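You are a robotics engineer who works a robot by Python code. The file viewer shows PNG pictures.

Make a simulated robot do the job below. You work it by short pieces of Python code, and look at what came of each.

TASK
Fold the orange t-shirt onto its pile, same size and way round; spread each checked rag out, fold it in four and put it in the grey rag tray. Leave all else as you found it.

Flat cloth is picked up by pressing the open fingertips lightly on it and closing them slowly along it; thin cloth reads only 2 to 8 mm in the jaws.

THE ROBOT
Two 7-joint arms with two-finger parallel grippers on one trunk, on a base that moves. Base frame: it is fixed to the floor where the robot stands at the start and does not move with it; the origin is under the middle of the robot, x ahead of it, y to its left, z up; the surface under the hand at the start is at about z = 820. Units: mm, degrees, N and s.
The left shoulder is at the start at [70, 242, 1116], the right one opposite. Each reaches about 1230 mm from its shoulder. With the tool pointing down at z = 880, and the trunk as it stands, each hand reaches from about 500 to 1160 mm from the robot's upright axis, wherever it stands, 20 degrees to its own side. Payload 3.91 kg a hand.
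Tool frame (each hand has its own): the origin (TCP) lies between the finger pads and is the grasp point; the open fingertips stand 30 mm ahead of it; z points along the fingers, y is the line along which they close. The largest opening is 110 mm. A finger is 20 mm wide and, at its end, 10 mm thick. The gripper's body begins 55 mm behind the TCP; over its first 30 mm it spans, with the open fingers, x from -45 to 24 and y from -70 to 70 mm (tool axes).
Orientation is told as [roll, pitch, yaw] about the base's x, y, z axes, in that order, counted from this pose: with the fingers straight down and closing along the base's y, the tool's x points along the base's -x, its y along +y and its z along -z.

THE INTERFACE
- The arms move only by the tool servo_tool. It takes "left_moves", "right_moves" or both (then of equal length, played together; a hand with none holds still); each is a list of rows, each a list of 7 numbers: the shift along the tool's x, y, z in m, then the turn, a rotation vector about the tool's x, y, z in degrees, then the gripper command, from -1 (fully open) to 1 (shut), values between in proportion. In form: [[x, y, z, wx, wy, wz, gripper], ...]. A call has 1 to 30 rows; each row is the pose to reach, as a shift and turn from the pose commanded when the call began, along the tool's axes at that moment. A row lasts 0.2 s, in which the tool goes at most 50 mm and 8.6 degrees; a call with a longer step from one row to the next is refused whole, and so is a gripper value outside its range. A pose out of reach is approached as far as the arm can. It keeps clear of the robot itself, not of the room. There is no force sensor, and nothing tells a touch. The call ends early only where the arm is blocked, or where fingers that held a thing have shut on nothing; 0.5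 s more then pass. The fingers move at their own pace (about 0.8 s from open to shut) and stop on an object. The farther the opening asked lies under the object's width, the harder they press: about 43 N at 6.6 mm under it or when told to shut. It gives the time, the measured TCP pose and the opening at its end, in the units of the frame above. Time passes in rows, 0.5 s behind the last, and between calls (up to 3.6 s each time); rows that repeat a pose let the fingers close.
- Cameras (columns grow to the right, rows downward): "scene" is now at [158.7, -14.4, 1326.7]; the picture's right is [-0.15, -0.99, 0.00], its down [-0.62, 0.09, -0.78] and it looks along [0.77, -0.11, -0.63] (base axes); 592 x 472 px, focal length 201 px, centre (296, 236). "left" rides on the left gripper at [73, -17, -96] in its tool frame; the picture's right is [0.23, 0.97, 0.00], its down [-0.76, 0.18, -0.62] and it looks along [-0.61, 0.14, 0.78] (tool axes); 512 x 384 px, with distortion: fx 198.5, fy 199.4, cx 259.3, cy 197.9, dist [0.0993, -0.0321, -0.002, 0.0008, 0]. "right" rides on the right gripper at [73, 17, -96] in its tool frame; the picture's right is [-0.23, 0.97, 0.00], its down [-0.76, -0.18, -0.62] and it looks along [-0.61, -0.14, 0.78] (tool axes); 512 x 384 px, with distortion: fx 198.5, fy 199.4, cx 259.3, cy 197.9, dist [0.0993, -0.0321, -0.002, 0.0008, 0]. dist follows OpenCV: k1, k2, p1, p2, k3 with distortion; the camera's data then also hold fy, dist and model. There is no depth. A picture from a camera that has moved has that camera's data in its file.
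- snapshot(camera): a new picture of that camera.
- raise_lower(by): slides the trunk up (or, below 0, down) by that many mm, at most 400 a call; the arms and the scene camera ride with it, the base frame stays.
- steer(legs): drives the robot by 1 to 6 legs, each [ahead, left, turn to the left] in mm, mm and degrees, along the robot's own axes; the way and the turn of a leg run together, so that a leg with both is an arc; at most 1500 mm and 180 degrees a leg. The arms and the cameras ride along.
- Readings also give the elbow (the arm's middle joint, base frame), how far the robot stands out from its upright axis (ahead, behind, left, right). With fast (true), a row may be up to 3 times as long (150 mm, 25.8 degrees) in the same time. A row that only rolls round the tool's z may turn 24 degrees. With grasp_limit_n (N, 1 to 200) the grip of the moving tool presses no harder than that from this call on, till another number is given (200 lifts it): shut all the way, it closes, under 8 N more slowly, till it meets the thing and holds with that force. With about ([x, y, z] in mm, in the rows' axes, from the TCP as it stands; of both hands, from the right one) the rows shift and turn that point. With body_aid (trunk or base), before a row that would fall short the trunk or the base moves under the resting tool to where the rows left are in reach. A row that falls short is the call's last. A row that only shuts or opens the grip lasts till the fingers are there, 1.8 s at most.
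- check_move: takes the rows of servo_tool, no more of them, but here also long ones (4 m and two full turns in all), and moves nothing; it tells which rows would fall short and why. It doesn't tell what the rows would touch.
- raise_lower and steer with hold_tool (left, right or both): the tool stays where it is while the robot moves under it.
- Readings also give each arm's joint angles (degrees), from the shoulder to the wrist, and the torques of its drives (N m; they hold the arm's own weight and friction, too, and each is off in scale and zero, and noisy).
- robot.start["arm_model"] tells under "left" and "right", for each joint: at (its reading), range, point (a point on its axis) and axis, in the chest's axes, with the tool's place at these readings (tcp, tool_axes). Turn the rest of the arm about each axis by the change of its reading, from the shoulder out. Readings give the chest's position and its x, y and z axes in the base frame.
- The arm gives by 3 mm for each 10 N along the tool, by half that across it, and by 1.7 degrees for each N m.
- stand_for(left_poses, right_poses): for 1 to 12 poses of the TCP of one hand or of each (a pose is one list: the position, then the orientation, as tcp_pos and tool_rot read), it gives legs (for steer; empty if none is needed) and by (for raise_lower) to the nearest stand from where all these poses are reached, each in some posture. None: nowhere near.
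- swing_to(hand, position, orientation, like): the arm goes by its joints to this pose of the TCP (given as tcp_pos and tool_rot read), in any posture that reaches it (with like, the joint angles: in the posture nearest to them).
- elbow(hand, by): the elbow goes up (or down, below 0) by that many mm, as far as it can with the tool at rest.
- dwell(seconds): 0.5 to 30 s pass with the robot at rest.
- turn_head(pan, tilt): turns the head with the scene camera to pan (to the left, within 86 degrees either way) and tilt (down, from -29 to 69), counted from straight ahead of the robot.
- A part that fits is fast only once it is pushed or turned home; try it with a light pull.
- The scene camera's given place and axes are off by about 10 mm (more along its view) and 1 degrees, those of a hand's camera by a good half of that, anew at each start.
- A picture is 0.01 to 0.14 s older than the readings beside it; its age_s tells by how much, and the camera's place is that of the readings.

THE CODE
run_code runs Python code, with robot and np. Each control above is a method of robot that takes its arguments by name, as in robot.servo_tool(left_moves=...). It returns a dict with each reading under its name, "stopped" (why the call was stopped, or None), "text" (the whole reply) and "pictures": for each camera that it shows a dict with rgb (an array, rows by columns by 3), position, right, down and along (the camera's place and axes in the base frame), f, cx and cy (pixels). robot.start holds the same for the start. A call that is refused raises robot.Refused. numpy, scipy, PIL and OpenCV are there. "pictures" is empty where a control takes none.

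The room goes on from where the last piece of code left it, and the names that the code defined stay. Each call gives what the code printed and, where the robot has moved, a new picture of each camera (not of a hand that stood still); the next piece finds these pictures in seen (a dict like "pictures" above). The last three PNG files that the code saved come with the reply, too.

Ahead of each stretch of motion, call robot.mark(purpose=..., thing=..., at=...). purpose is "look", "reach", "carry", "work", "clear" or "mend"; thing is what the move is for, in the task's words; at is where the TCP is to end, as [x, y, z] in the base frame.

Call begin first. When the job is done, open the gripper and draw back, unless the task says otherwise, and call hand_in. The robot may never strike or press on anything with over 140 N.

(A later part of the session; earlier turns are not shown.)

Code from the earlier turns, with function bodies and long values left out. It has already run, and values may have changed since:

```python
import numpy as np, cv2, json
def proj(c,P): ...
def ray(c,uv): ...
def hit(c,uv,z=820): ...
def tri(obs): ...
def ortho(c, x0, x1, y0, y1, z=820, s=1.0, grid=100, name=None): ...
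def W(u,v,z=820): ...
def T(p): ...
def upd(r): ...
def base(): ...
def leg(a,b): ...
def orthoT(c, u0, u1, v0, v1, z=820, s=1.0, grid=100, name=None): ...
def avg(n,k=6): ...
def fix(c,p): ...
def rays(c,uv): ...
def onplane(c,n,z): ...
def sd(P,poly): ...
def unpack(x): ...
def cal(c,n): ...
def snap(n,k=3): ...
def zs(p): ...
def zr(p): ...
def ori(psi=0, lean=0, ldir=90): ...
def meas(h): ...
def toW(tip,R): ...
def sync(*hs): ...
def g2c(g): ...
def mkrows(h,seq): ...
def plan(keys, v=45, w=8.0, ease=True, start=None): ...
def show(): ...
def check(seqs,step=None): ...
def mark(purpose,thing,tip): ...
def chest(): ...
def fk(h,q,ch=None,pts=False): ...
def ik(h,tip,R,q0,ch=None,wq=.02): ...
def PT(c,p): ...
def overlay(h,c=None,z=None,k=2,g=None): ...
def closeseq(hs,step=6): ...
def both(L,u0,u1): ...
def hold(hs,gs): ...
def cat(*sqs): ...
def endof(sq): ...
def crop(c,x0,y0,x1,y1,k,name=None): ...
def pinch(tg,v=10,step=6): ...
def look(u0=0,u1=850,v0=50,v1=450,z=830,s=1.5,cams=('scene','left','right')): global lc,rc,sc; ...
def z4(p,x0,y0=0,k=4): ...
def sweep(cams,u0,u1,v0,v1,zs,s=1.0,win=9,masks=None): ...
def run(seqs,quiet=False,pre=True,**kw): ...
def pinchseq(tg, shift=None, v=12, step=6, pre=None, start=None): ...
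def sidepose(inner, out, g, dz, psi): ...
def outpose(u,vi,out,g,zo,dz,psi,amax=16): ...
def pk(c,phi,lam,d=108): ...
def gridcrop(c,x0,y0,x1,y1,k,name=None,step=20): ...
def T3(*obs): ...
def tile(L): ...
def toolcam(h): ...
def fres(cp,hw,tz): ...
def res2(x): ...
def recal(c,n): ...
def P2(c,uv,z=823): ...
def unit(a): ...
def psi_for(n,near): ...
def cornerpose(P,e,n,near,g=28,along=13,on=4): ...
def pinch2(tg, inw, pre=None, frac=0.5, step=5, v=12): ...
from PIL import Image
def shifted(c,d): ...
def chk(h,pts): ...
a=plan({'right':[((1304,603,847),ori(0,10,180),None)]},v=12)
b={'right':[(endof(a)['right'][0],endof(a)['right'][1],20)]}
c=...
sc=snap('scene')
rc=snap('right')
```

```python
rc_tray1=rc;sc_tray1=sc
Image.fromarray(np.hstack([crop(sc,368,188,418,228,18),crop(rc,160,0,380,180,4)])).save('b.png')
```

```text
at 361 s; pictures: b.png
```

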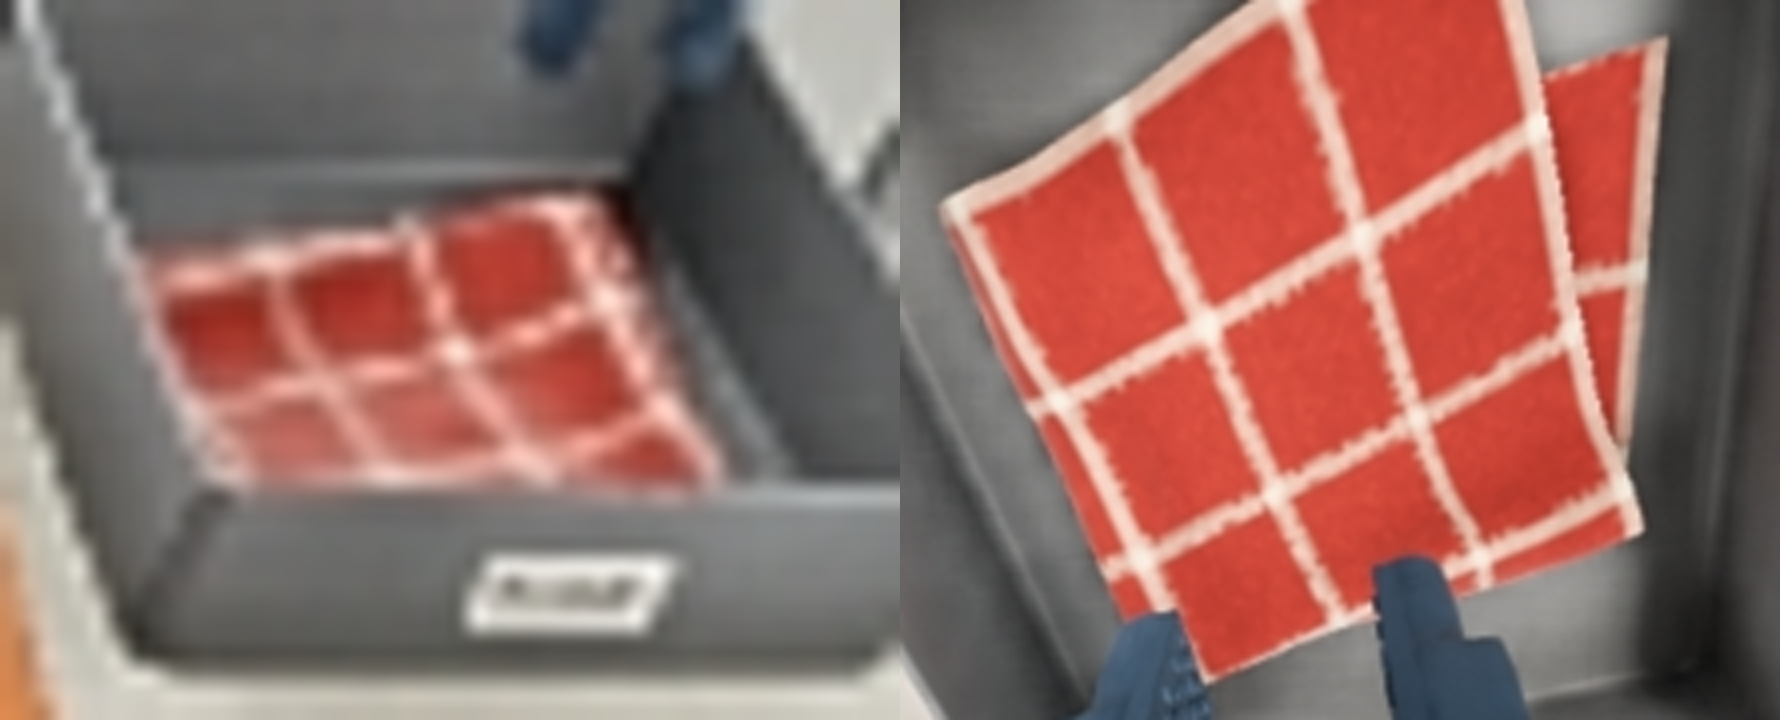

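```python
pairs=[((455,352),(1275,497)),((325,380),(1418,416)),((602,298),(1142,560)),((660,412),(1058,402)),((522,462),(1210,326)),((385,478),(1365,237)),((268,258),(1482,562)),((412,232),(1340,618))]
for a,b in pairs:
    print(T3((sc,z4(a,368,188,18)),(rc,z4((b[0]-900,b[1]),160,0,4))))
print(P2(rc,z4((1668-900,38),160,0,4),826),P2(rc,z4((1640-900,270),160,0,4),826))
```

```text
(array([1283.7,  616.5,  837. ]), array([1., 1.]))
(array([1240.1,  605.3,  834.8]), array([0.9, 0.9]))
(array([1322. ,  618. ,  858.4]), array([1.2, 1.2]))
(array([1331. ,  578. ,  848.2]), array([1.5, 1.5]))
(array([1291.1,  571.8,  833. ]), array([0., 0.]))
(array([1247.7,  563.6,  832.9]), array([1.1, 1.1]))
(array([1227.9,  644.4,  850.1]), array([1.2, 1.2]))
(array([1271.2,  647.6,  858.9]), array([1., 1.]))
[1177.4  545.5  826. ] [1180.9  587.2  826. ]
at 361 s; pictures: none, as the robot has not moved
```

```python
n=unit(np.array([.983,.184,0]));e=np.array([-n[1],n[0],0]);P=np.array([1210.2,509.1,0])
t=list(cornerpose(P,e,n,0,g=48,along=14,on=5));t[0][2]=822;print(t[0])
mark('mend','red checked rag: top corner, to fold it anew',t[0])
run(plan({'right':[((t[0][0],t[0][1]+6,915),t[1],48),(t[0]+[0,2,48],t[1],48)]},v=30))
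rc=snap('right')
Image.fromarray(overlay('right',rc,z=827,k=3)[:800,300:1400]).save('b.png')
```

```text
[1236.1  528.2  822. ]
6 rows
left tip [ 330.9  280.  1000.4] err [ 0.9 -0.   0.4] ang 0.2 gap 44.4 q [  85   68 -104  115   80  -74  -41] tq [30.12, 2.74, 21.72, 3.93]
right tip [1235.7  530.5  869. ] err [-0.4  0.3 -1. ] ang 0.1 gap 47.6 q [ 73  48 -97  64  88 -68   7] tq [53.17, 9.39, 19.47, 4.1]
t 362.4 chest z 1400.3 base [ 725.1 -380.2   90.2]
at 362 s; pictures: scene, right, b.png
```

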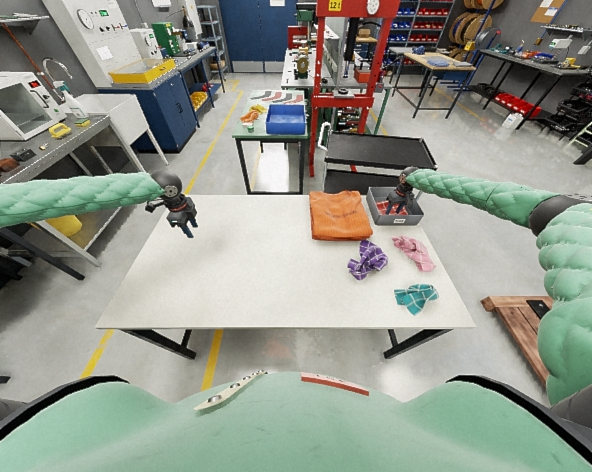

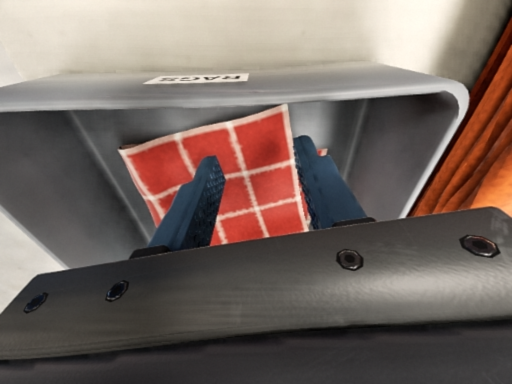

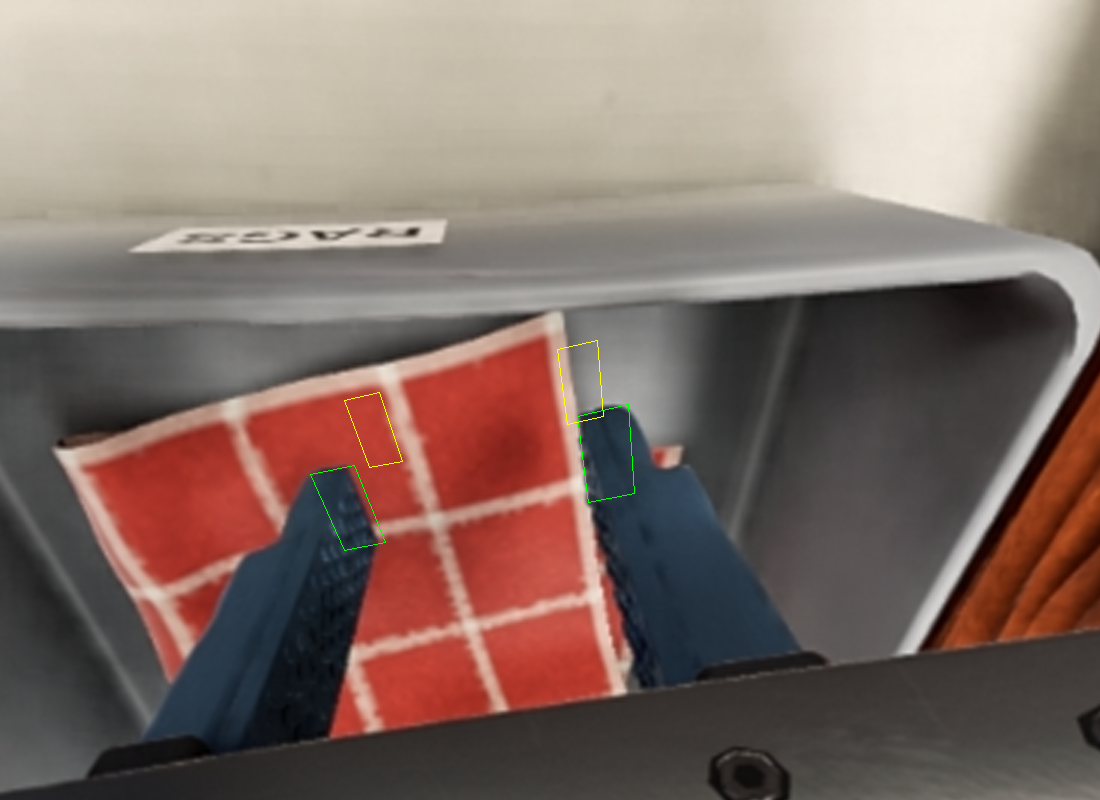

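```python
pr=lambda p:z4(p,100,0,3)
for a,b in [((1365,237),(437,520)),((1538,130),(580,488)),((1295,5),(392,375)),((1118,120),(234,408)),((945,203),(58,450)),((1668,38),(680,446))]:
    print(T3((rc_tray1,z4((a[0]-900,a[1]),160,0,4)),(rc,pr(b))))
for z in (826,832,838): print(P2(rc,pr((560,311)),z))
```

```text
(array([1248.5,  563.2,  829.7]), array([0.1, 0.1]))
(array([1206.2,  553.6,  830.4]), array([0.3, 0.3]))
(array([1256.8,  521.1,  826.6]), array([0.3, 0.3]))
(array([1301.4,  529.6,  824.2]), array([0.2, 0.2]))
(array([1344.3,  535.2,  836.7]), array([0.2, 0.2]))
(array([1176.9,  545.5,  823.4]), array([0.3, 0.3]))
[1213.8  507.7  826. ]
[1214.5  506.2  832. ]
[1215.2  504.7  838. ]
at 362 s; pictures: none, as the robot has not moved
```

```python
n=unit(np.array([.982,.19,0]));e=np.array([-n[1],n[0],0]);P=np.array([1214,507.5,0])
t=list(cornerpose(P,e,n,0,g=48,along=14,on=5));t[0][2]=821.6;print(t[0])
run(plan({'right':[(t[0]+[0,0,14],t[1],48),tuple(t)]},v=[20,7]))
if meas('right')[0][2]-t[0][2]<1.5:
    t[0][2]-=1.8-(meas('right')[0][2]-t[0][2])+.5
run(pinch2({'right':tuple(t)},{'right':n},pre=None,step=5))
rc=snap('right');crop(rc,130,60,390,260,4,'b.png')
```

```text
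[1239.8  526.8  821.6]
5 rows
left tip [329.9 279.8 999.8] err [-0.1 -0.2 -0.2] ang 0.2 gap 44.4 q [  84   67 -104  115   80  -74  -41] tq [30.07, 2.95, 22.14, 4.05]
right tip [1238.8  527.7  827.5] err [-1.   1.   5.9] ang 0.6 gap 47.6 q [ 71  46 -97  60  88 -64   5] tq [42.46, 7.61, 13.44, 4.24]
t 363.9 chest z 1401.8 base [ 725.1 -380.3   90.2]
12 rows
left tip [ 329.6  279.7 1000.1] err [-0.4 -0.3  0.1] ang 0.2 gap 44.4 q [  84   67 -104  115   80  -74  -41] tq [29.97, 2.81, 22.78, 4.43]
right tip [1247.9  530.4  827.8] err [-2.3  1.6  6.2] ang 0.3 gap 2.8 q [ 70  46 -96  58  89 -65   3] tq [41.42, 8.74, 13.28, 2.97]
t 366.3 chest z 1401.7 base [ 725.1 -380.3   90.2]
at 366 s; pictures: scene, right, b.png
```

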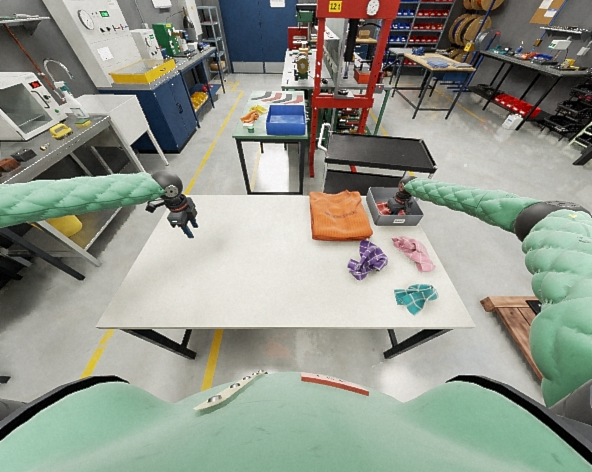

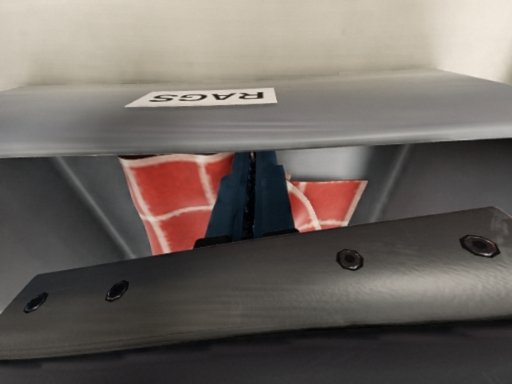

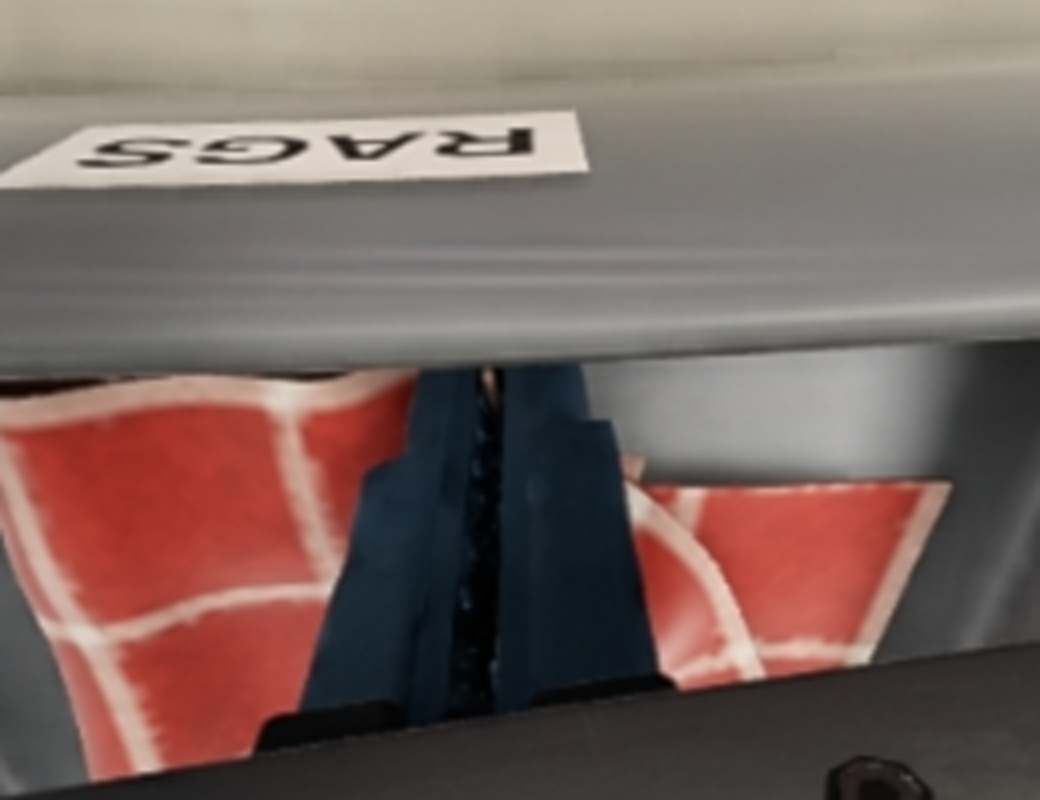

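```python
mark('mend','red checked rag: hang it open',(700,380,1215))
sq=plan({'right':[((1250,540,880),None,None),((1240,570,1080),ori(15),None),((1160,520,1255),ori(30),None),((900,420,1275),ori(65),None),((700,380,1215),ori(90),None)]},v=[25,42,46,46,42])
run(sq)
sc=snap('scene');lc=snap('left');rc=snap('right')
crop(sc,220,130,380,290,6,'s.png')
orthoT(sc,1080,1420,440,760,z=903,s=2.2,grid=50,name='a.png');
```

```text
24 rows
left tip [329.3 280.1 999.6] err [-0.7  0.1 -0.4] ang 0.2 gap 44.4 q [  85   67 -104  115   80  -74  -41] tq [30.29, 2.54, 21.63, 4.24]
right tip [ 698.3  380.5 1214.8] err [-1.7  0.5 -0.2] ang 0.0 gap 2.8 q [ 94  26 -91 100  94 -90 -16] tq [55.25, 1.2, 23.24, 2.96]
t 372.1 chest z 1401.6 base [ 725.1 -380.3   90.2]
at 375 s; pictures: scene, right, s.png, a.png
```

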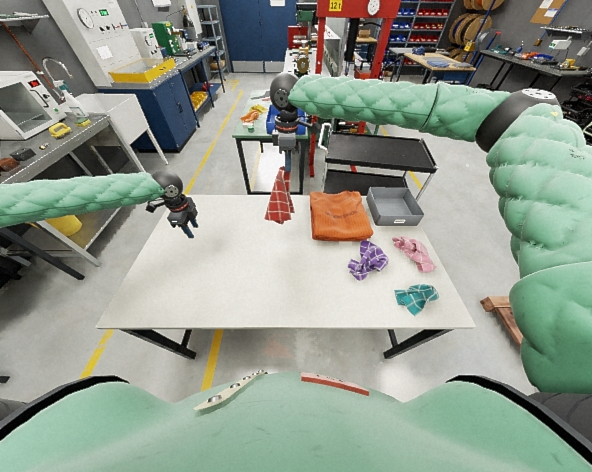

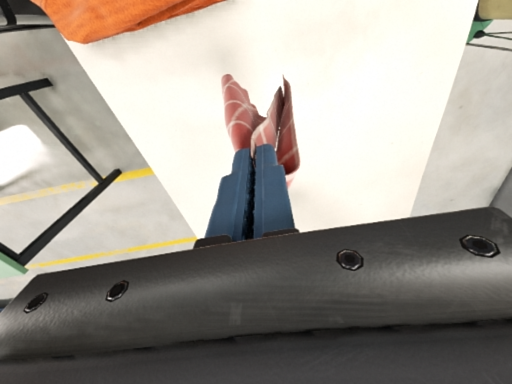

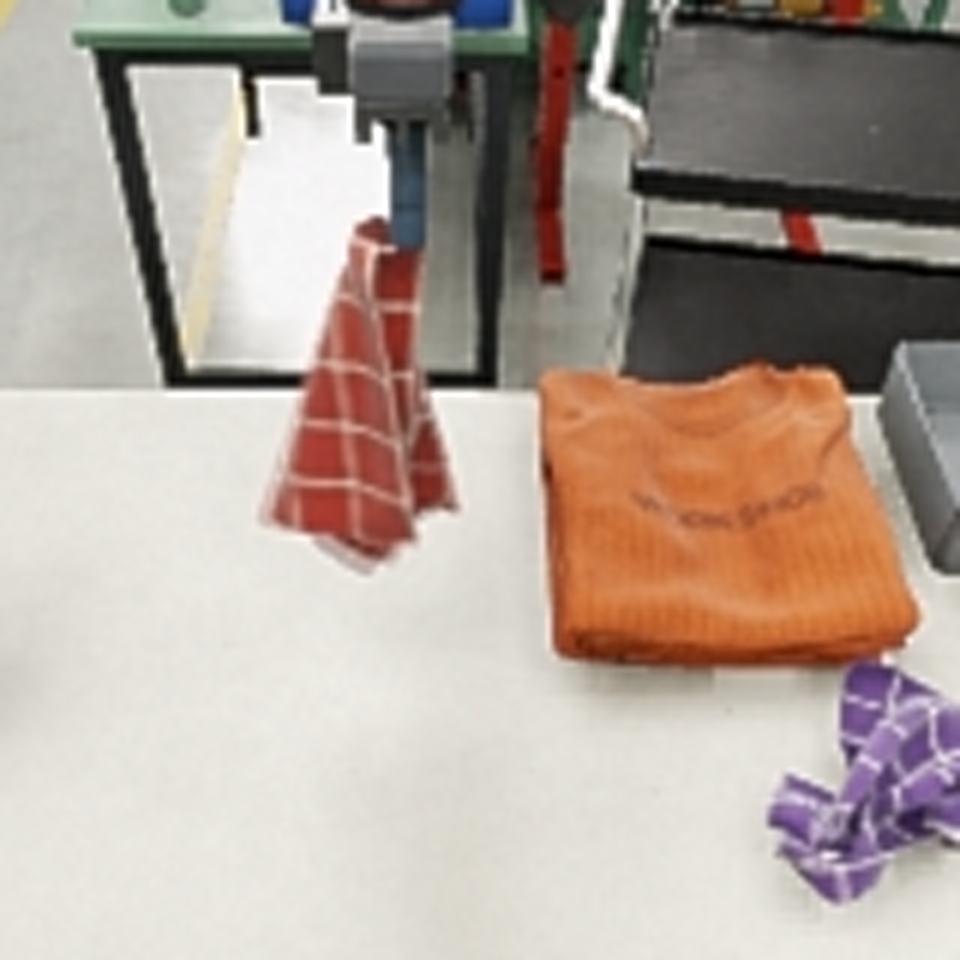

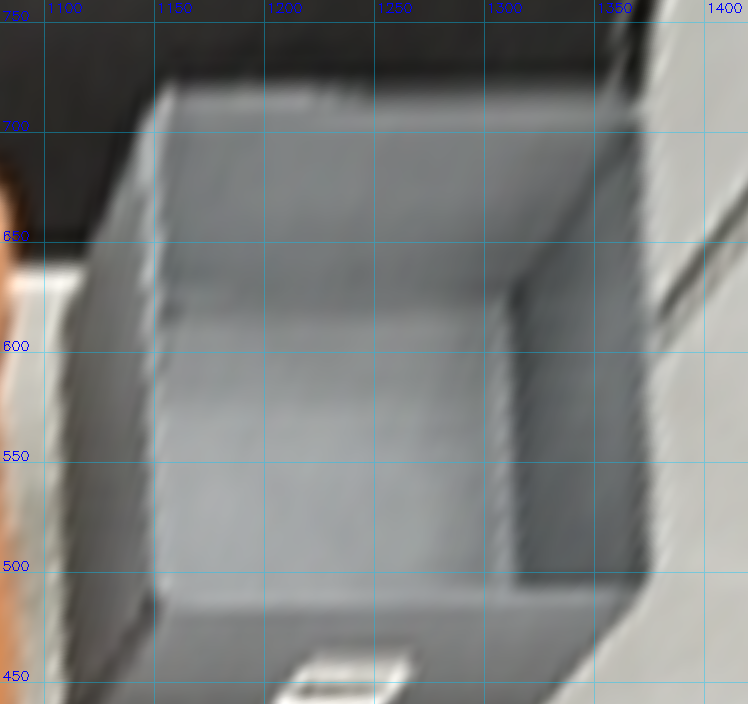

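```python
Image.fromarray(np.hstack([crop(sc,255,158,305,233,12),crop(rc,190,55,340,205,6)])).save('s.png')
Image.fromarray(lc['rgb']).save('b.png')
```

```text
at 375 s; pictures: s.png, b.png
```

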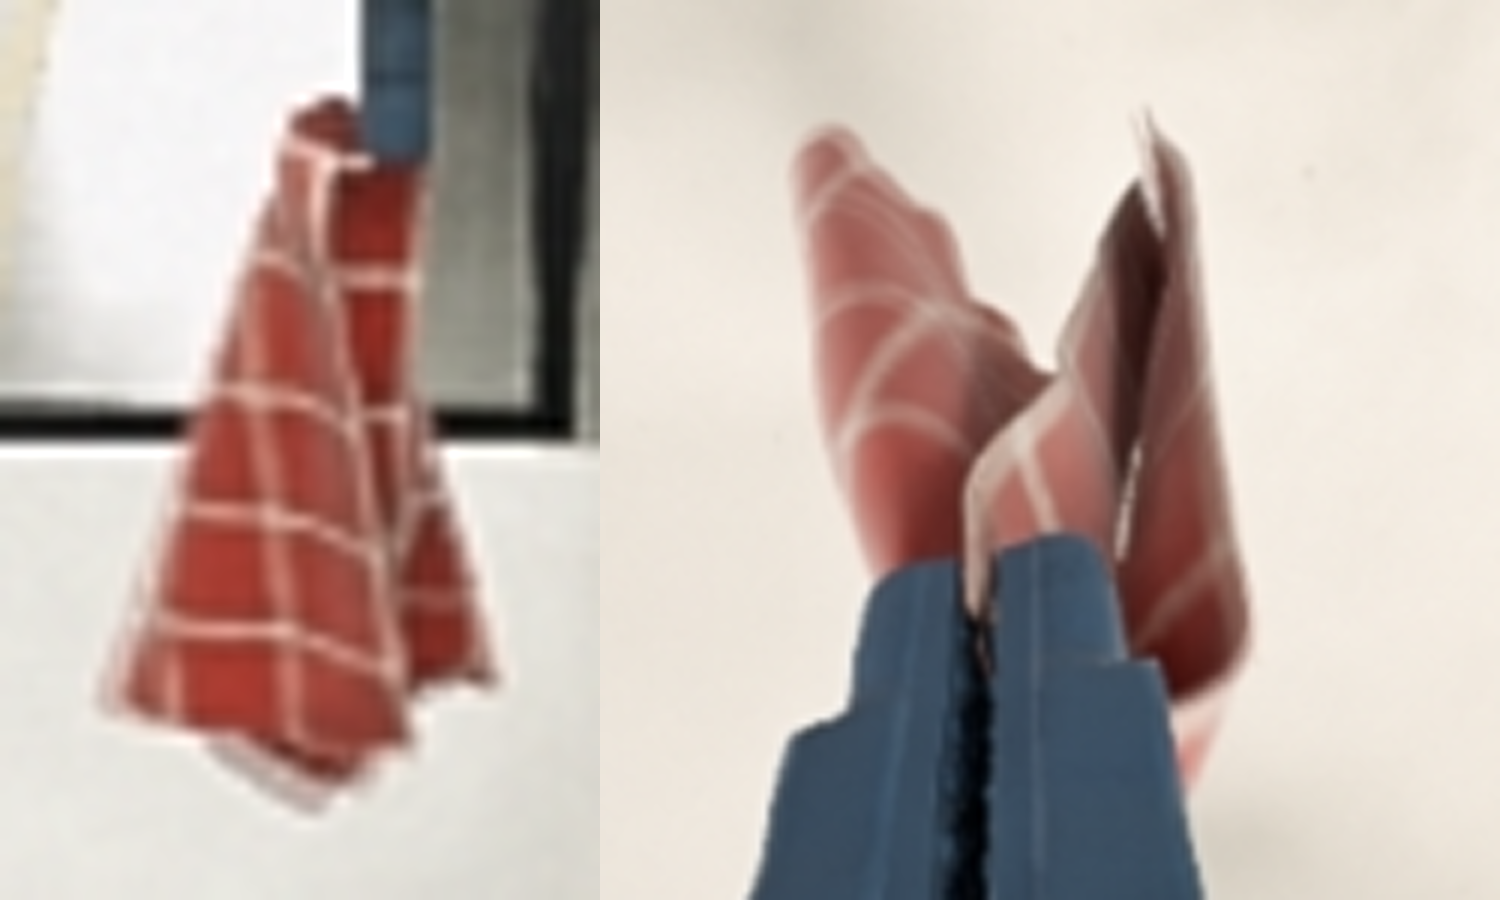

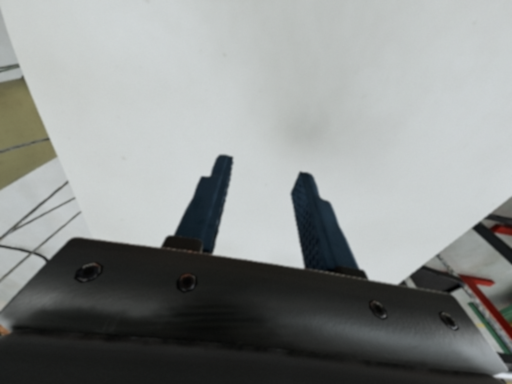

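```python
ps=lambda p:z4(p,255,158,12);pr=lambda p:z4((p[0]-600,p[1]),190,55,6)
for a,b in [((412,748),(1146,106)),((412,748),(1140,178)),((497,685),(825,128)),((400,690),(1140,178)),((392,672),(1150,140)),((100,705),(1185,785))]:
    print(a,b,T3((sc,ps(a)),(rc,pr(b))))
```

```text
(412, 748) (1146, 106) (array([ 707.9,  345.6, 1004.1]), array([5.5, 5.5]))
(412, 748) (1140, 178) (array([ 701.2,  348.3, 1003. ]), array([1.3, 1.3]))
(497, 685) (825, 128) (array([726.7, 424.5, 960.7]), array([5.5, 5.5]))
(400, 690) (1140, 178) (array([ 701.5,  350. , 1027.9]), array([2.9, 2.9]))
(392, 672) (1150, 140) (array([ 704.2,  347.7, 1037.2]), array([8.1, 8.1]))
(100, 705) (1185, 785) (array([ 579.2,  352.3, 1040.4]), array([24.9, 24.9]))
at 375 s; pictures: none, as the robot has not moved
```

```python
d45=np.array([np.cos(np.radians(45)),np.sin(np.radians(45)),0])
C=np.array([672,400,1000.]);Rl=ori(-45,70,45);pre=C-Rl.apply([0,0,75.])
sq=plan({'left':[((450,290,1020),ori(-68,35,22),36),(pre,Rl,36)],'right':[(None,ori(22),None),(None,ori(-45),None)]},v=40,w=8.4)
mark('reach','red checked rag: neighbouring corner',C)
run(sq)
sc=snap('scene');lc=snap('left');rc=snap('right')
Image.fromarray(np.hstack([crop(sc,250,158,320,238,11),crop(rc,170,40,330,200,5)[:800].repeat(1,0)[:880] if False else cv2.resize(crop(rc,170,40,330,200,5),(880,880))])).save('s.png')
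Image.fromarray(overlay('left',lc,k=3)[:900,300:1300]).save('b.png')
```

```text
18 rows
left tip [ 621.8  350.3 1025.9] err [-0.4  0.2  0.2] ang 0.2 gap 36.4 q [ 38  54 -64 120  19 -24  40] tq [27.22, 17.81, 19.85, 11.51]
right tip [ 701.   380.2 1215.3] err [1.  0.2 0.3] ang 0.3 gap 2.8 q [ 97  26 -95 100  96 -87 118] tq [56.29, 0.42, 23.07, 2.24]
t 380.3 chest z 1400.6 base [ 725.1 -380.3   90.2]
at 381 s; pictures: scene, right, left, s.png, b.png
```

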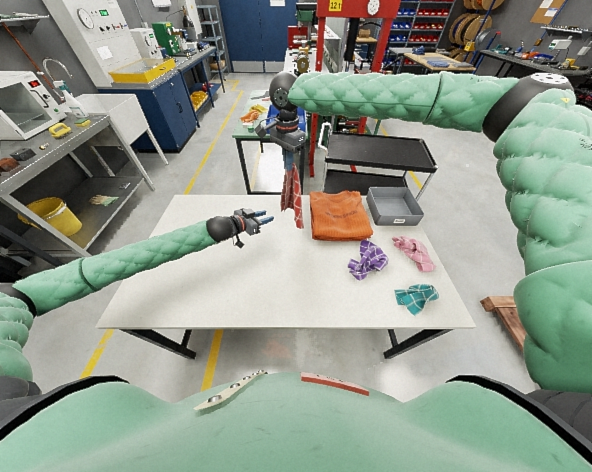

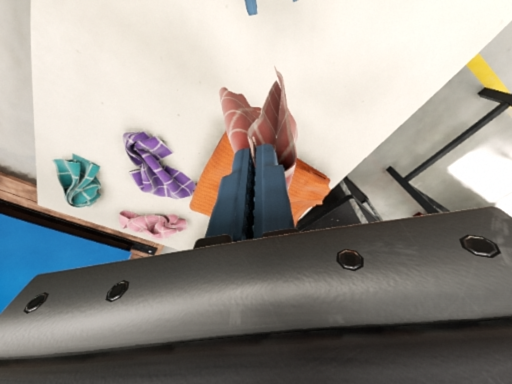

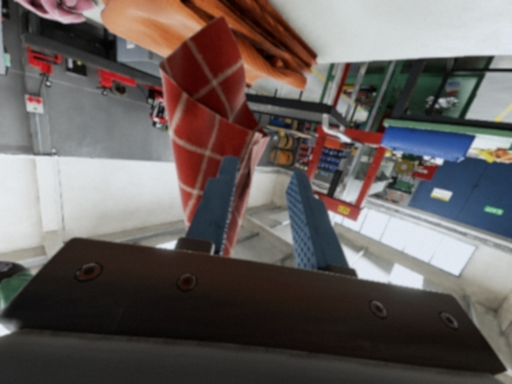

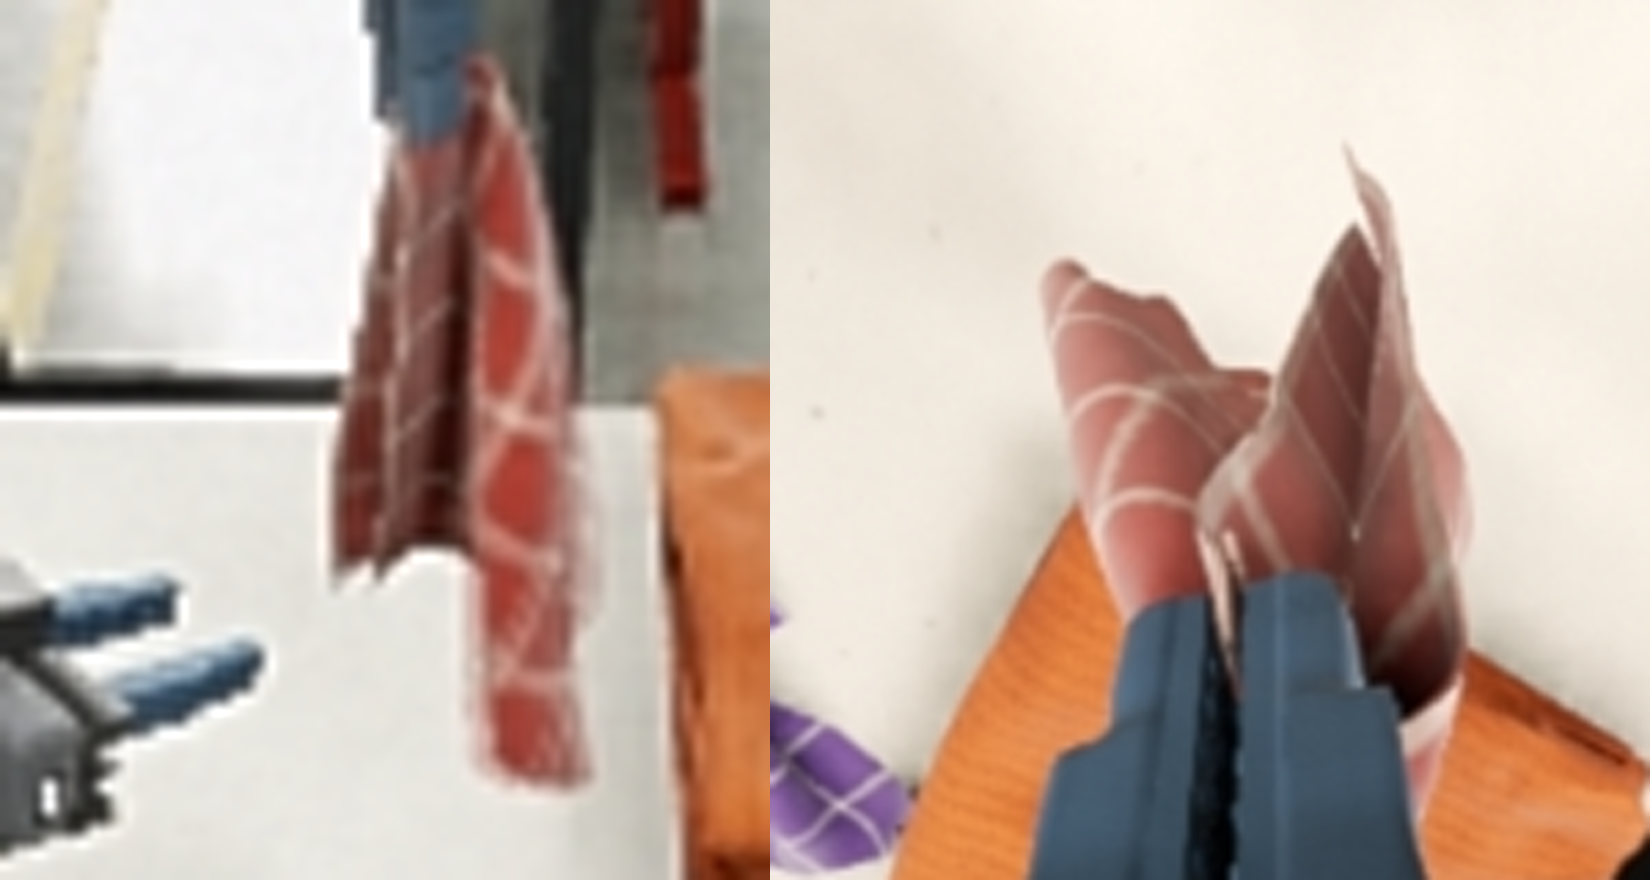

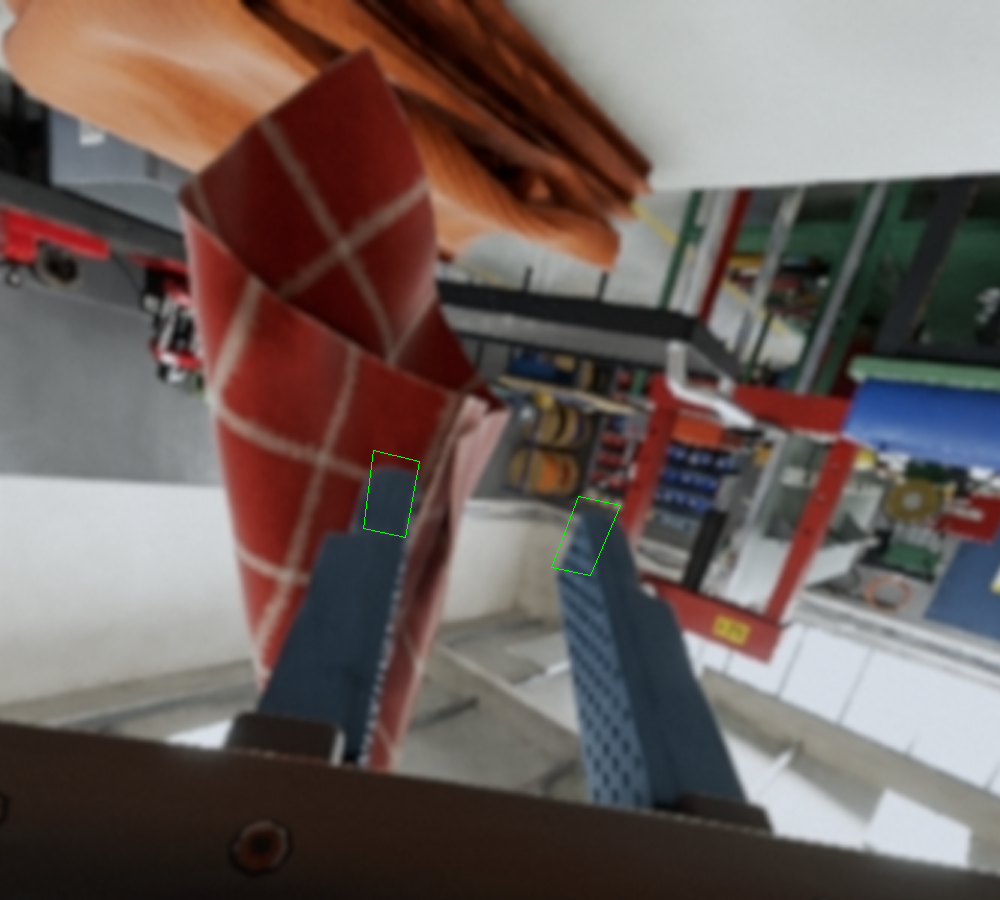

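```python
ps=lambda p:z4(p,250,158,11);pr=lambda p:z4((p[0]-770,p[1]),170,40,5.5)
c1=T3((sc,ps((334,588))),(rc,pr((1345,143))));c2=T3((sc,ps((378,585))),(rc,pr((1355,226))))
print(c1,c2, PT(lc,c1[0]),PT(lc,c2[0]))
gridcrop(lc,215,100,295,200,10,'b.png',step=10);
```

```text
(array([ 665.8,  381.7, 1020. ]), array([0.5, 0.5])) (array([ 680.1,  395.1, 1008.9]), array([0.9, 0.9])) [250.2 152.6] [251.2 139.2]
at 381 s; pictures: b.png
```

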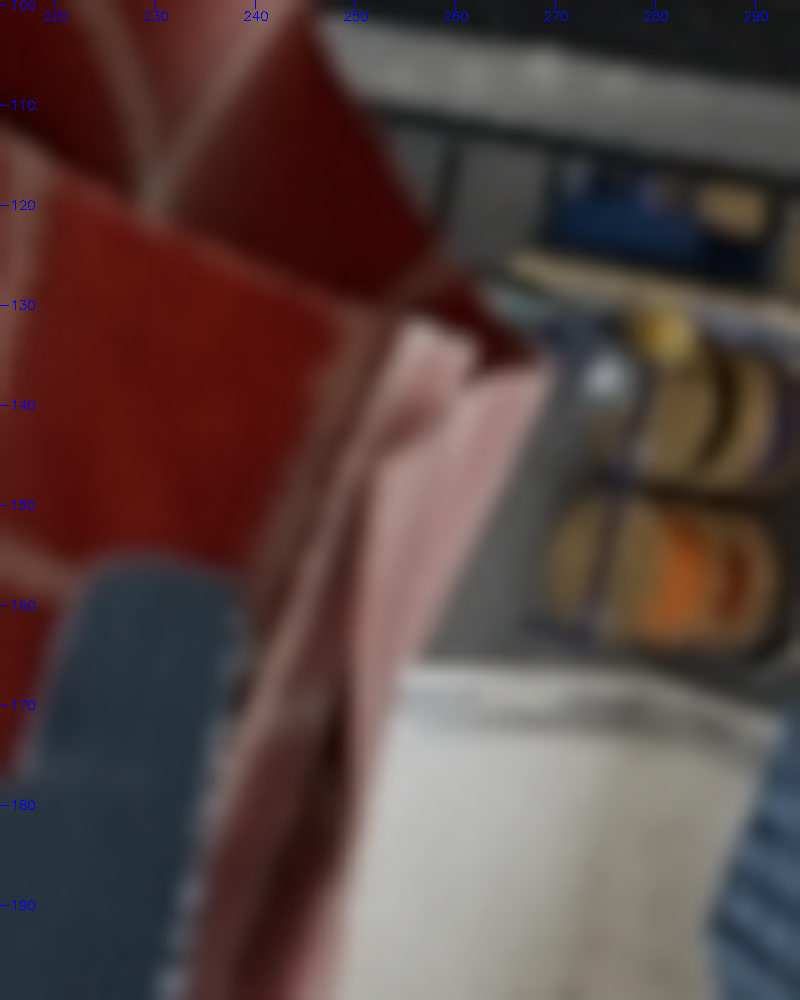

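```python
c1=T3((sc,ps((334,588))),(rc,pr((1345,143))),(lc,(251.5,145)));c2=T3((sc,ps((378,585))),(rc,pr((1355,226))),(lc,(255,131.5)))
print(c1,c2)
C=c1[0];tip=C-Rl.apply([9,0,-16]);print(tip,'second corner in tool frame',Rl.inv().apply(c2[0]-tip))
run(plan({'left':[(tip-Rl.apply([0,0,25.]),Rl,30),(tip,Rl,30)]},v=[25,12]))
sc=snap('scene');lc=snap('left');rc=snap('right')
Image.fromarray(np.hstack([crop(lc,200,100,320,220,7),crop(rc,220,20,340,140,7)])).save('b.png')
```

```text
(array([ 666.2,  383.4, 1015. ]), array([2.7, 1.1, 2. ])) (array([ 680.2,  397.9, 1002.7]), array([2.8, 2.1, 1.7]))
[ 679.   396.2 1017.9] second corner in tool frame [13.6  0.4  7.1]
6 rows
left tip [ 678.8  396.7 1017.9] err [-0.1  0.5 -0. ] ang 0.1 gap 30.4 q [ 42  46 -66 114  20 -26  39] tq [31.6, 13.51, 20.78, 12.44]
right tip [ 701.5  380.3 1214.9] err [ 1.5  0.3 -0.1] ang 0.3 gap 2.8 q [ 97  26 -95 100  96 -87 118] tq [55.49, 0.36, 23.32, 2.22]
t 383.0 chest z 1399.8 base [ 725.1 -380.3   90.2]
at 384 s; pictures: scene, left, b.png
```

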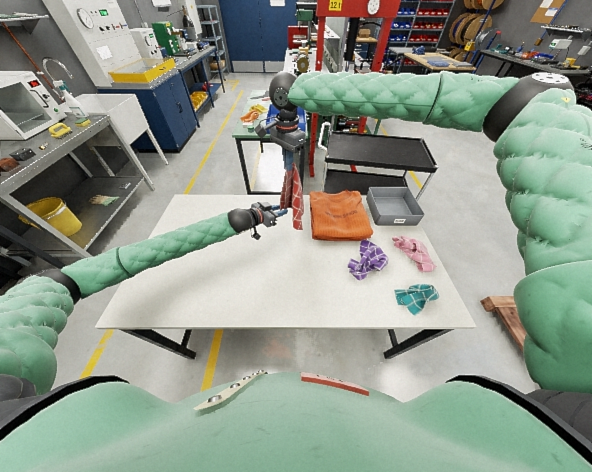

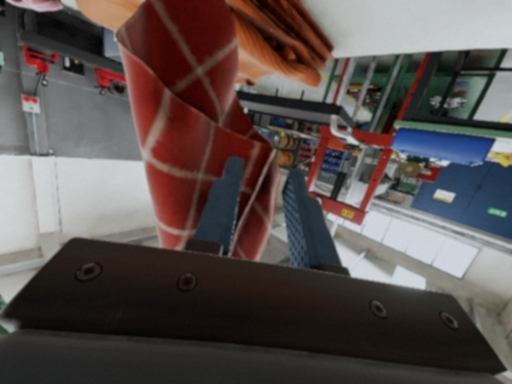

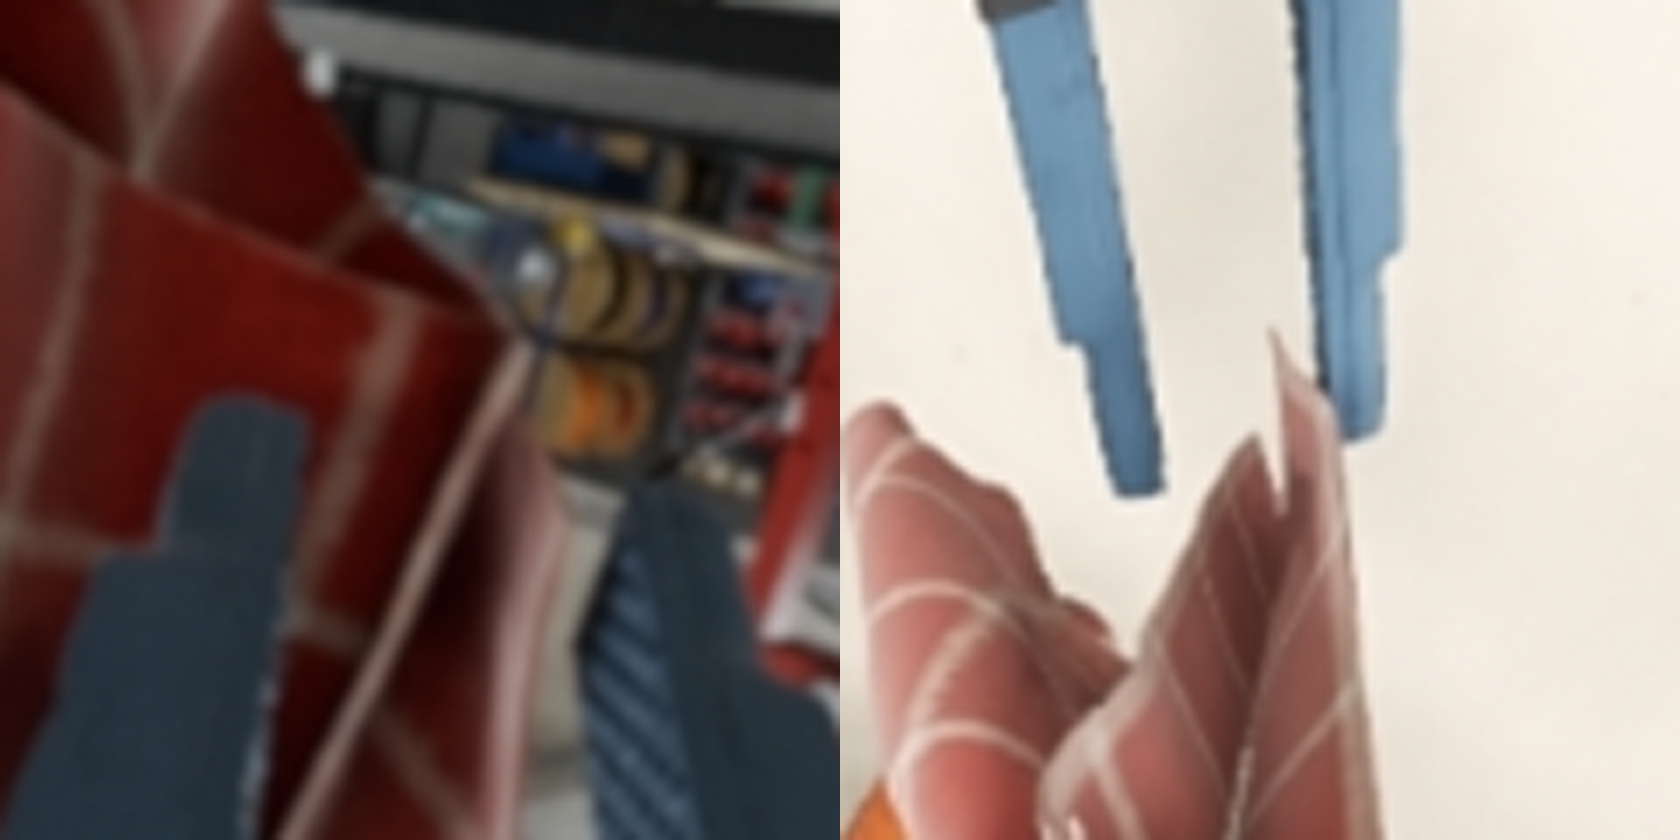

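```python
t2=tip+Rl.apply([0,3,-1.])
run({'left':[(t2,Rl,18),(t2,Rl,6),(t2,Rl,0),(t2,Rl,0)]})
mark('work','red checked rag: spread it out',(468,300,1150))
sq=plan({'left':[((610,375,1040),ori(-58,55,32),None)],'right':[((700,365,1200),ori(-20),None)]},v=25,w=7)
run(sq)
sc=snap('scene');crop(sc,230,150,330,250,9,'s.png');
```

```text
4 rows
left tip [ 675.8  397.2 1018.1] err [-0.4 -0.5 -0.1] ang 0.1 gap 2.0 q [ 43  46 -66 114  20 -25  39] tq [31.98, 13.04, 20.53, 10.95]
right tip [ 701.3  380.2 1215. ] err [1.3 0.2 0. ] ang 0.3 gap 2.8 q [ 97  26 -95 100  96 -87 118] tq [55.47, 0.52, 22.85, 1.85]
t 385.4 chest z 1399.8 base [ 725.1 -380.2   90.2]
5 rows
left tip [ 607.9  375.8 1040.4] err [-2.1  0.8  0.4] ang 0.2 gap 2.0 q [ 71  56 -94 115  65 -22   8] tq [33.6, 6.5, 22.39, 7.82]
right tip [ 700.5  365.5 1200.3] err [0.5 0.5 0.3] ang 0.2 gap 2.8 q [ 96  27 -94 102  94 -87  95] tq [54.74, 0.5, 22.77, 2.89]
t 387.4 chest z 1401.2 base [ 725.1 -380.3   90.2]
at 388 s; pictures: scene, right, left, s.png
```

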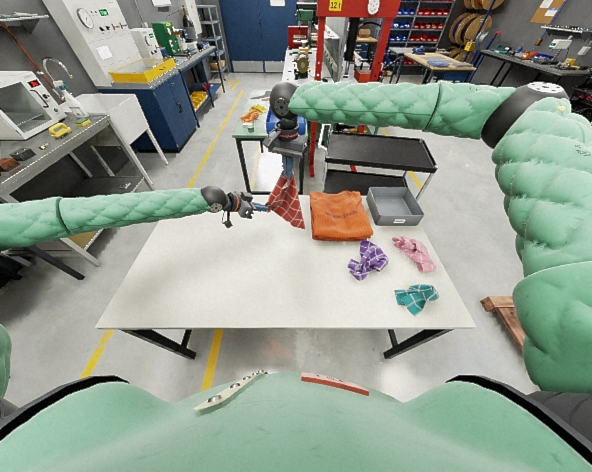

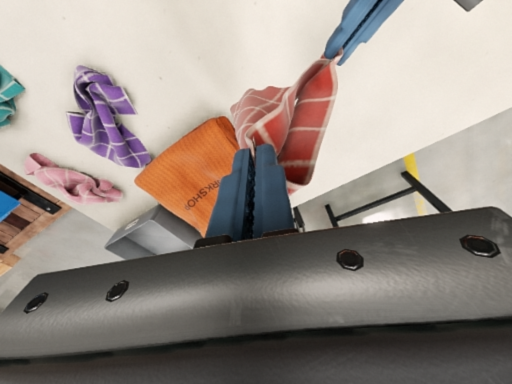

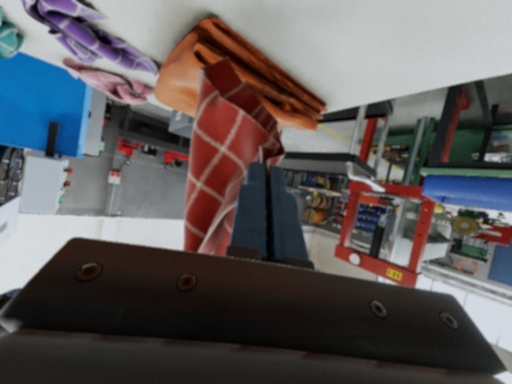

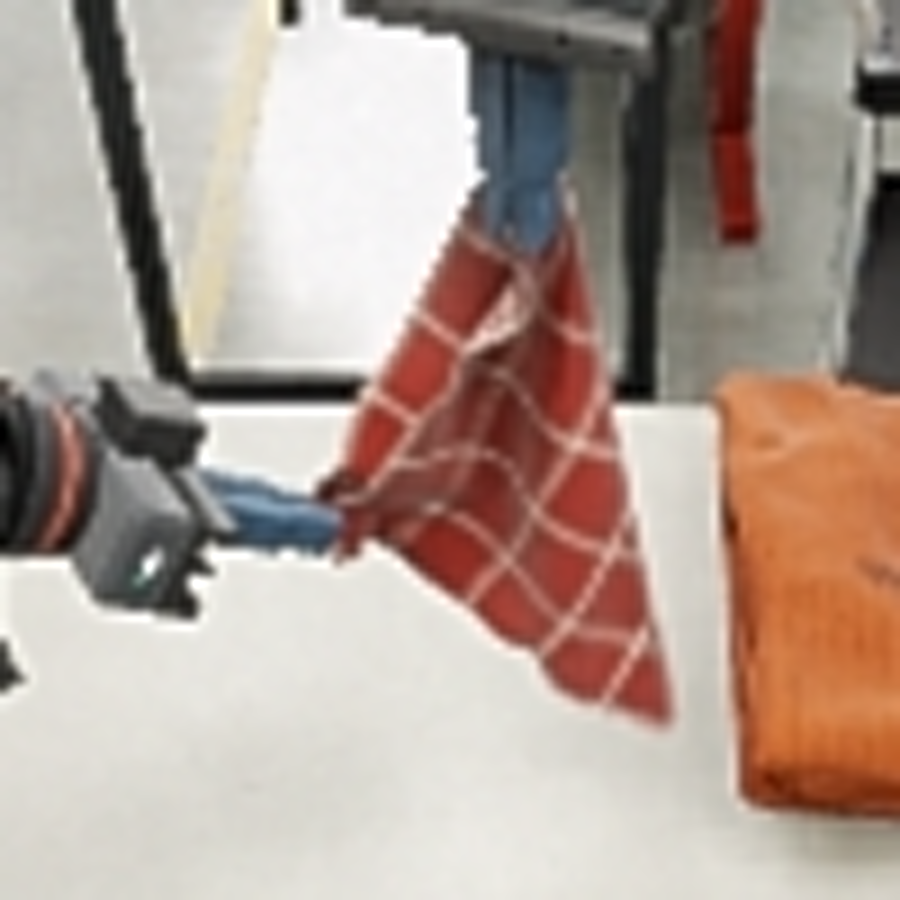

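```python
lc=snap('left');rc=snap('right')
Image.fromarray(np.hstack([crop(lc,220,110,320,210,9),crop(rc,270,30,370,130,9)])).save('b.png')
```

```text
at 389 s; pictures: b.png
```

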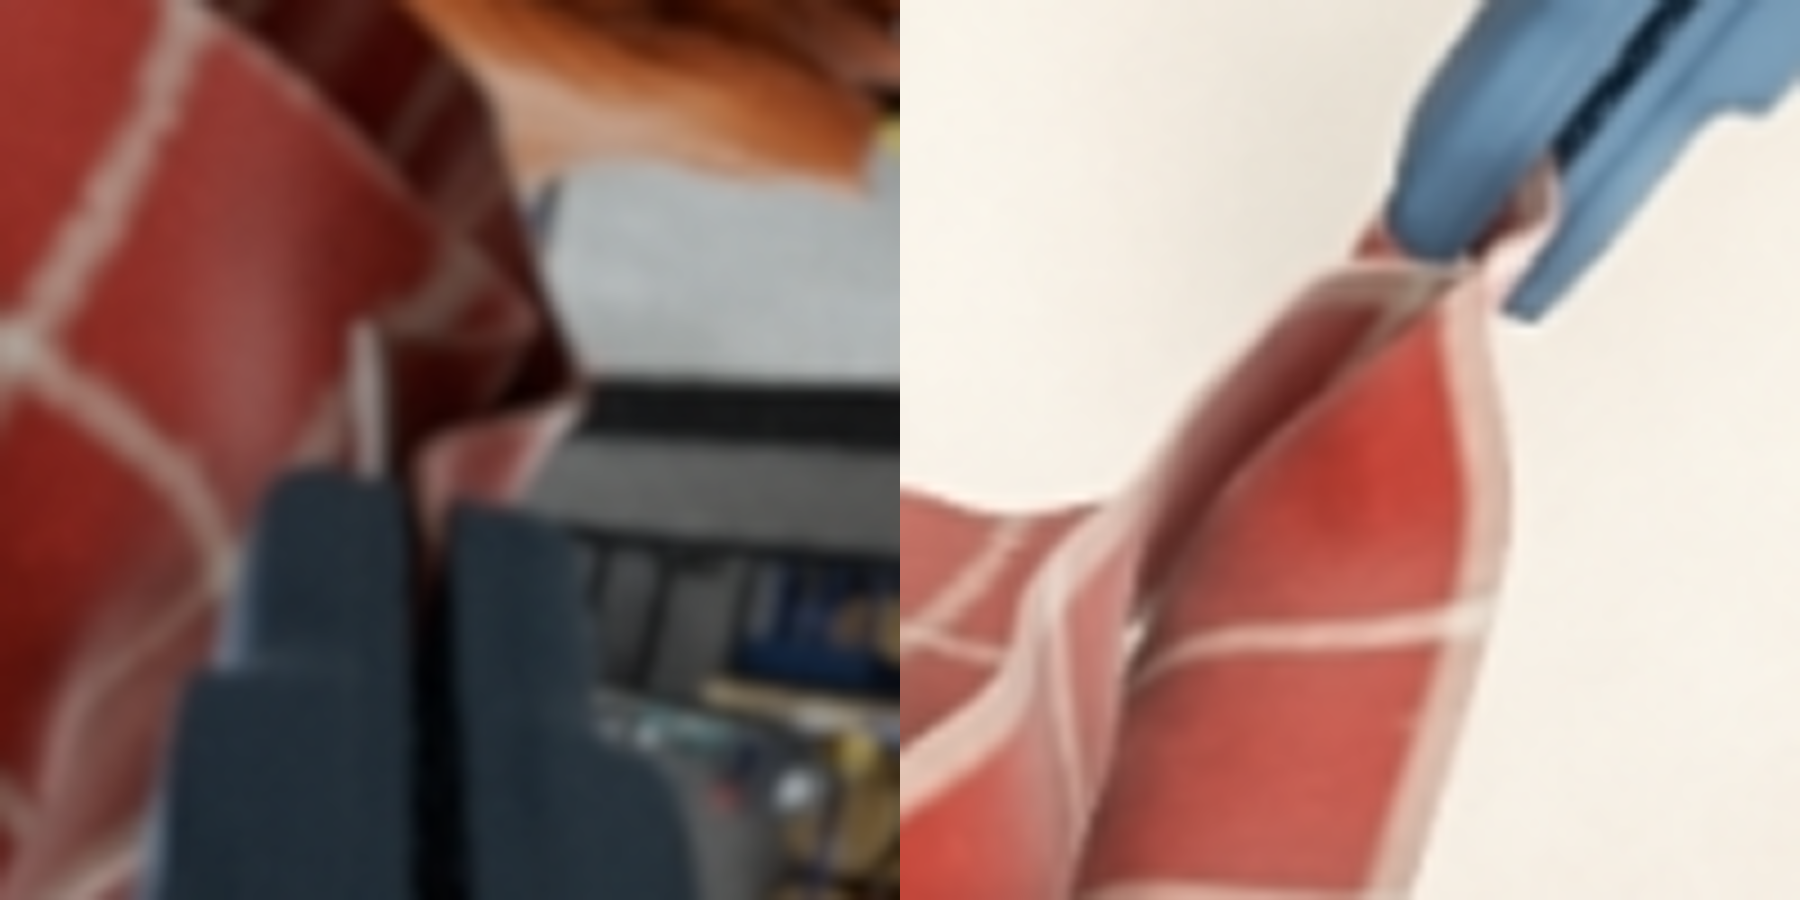

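```python
sq=plan({'left':[((545,345,1065),ori(-72,40,18),None),((520,330,1085),ori(-80,30,10),None)],'right':[((700,345,1185),ori(20),None),((706,330,1178),ori(50),None)]},v=25,w=8)
print([round(np.linalg.norm(a[0]-b[0])) for a,b in zip(sq['left'],sq['right'])])
run(sq)
sc=snap('scene');crop(sc,215,150,325,260,8,'s.png');
```

```text
[184, 186, 189, 192, 195, 197, 200, 204, 207, 208]
10 rows
left tip [ 521.3  329.1 1086.1] err [ 1.3 -0.9  1.1] ang 0.5 gap 2.0 q [  87   60 -100  115   98  -52  -31] tq [32.86, 6.22, 20.15, 0.27]
right tip [ 705.2  330.5 1177.4] err [-0.8  0.5 -0.6] ang 0.5 gap 2.8 q [ 94  29 -94 108  92 -86  29] tq [54.65, 5.13, 22.71, 2.71]
t 391.5 chest z 1400.1 base [ 725.1 -380.2   90.2]
at 392 s; pictures: scene, right, left, s.png
```

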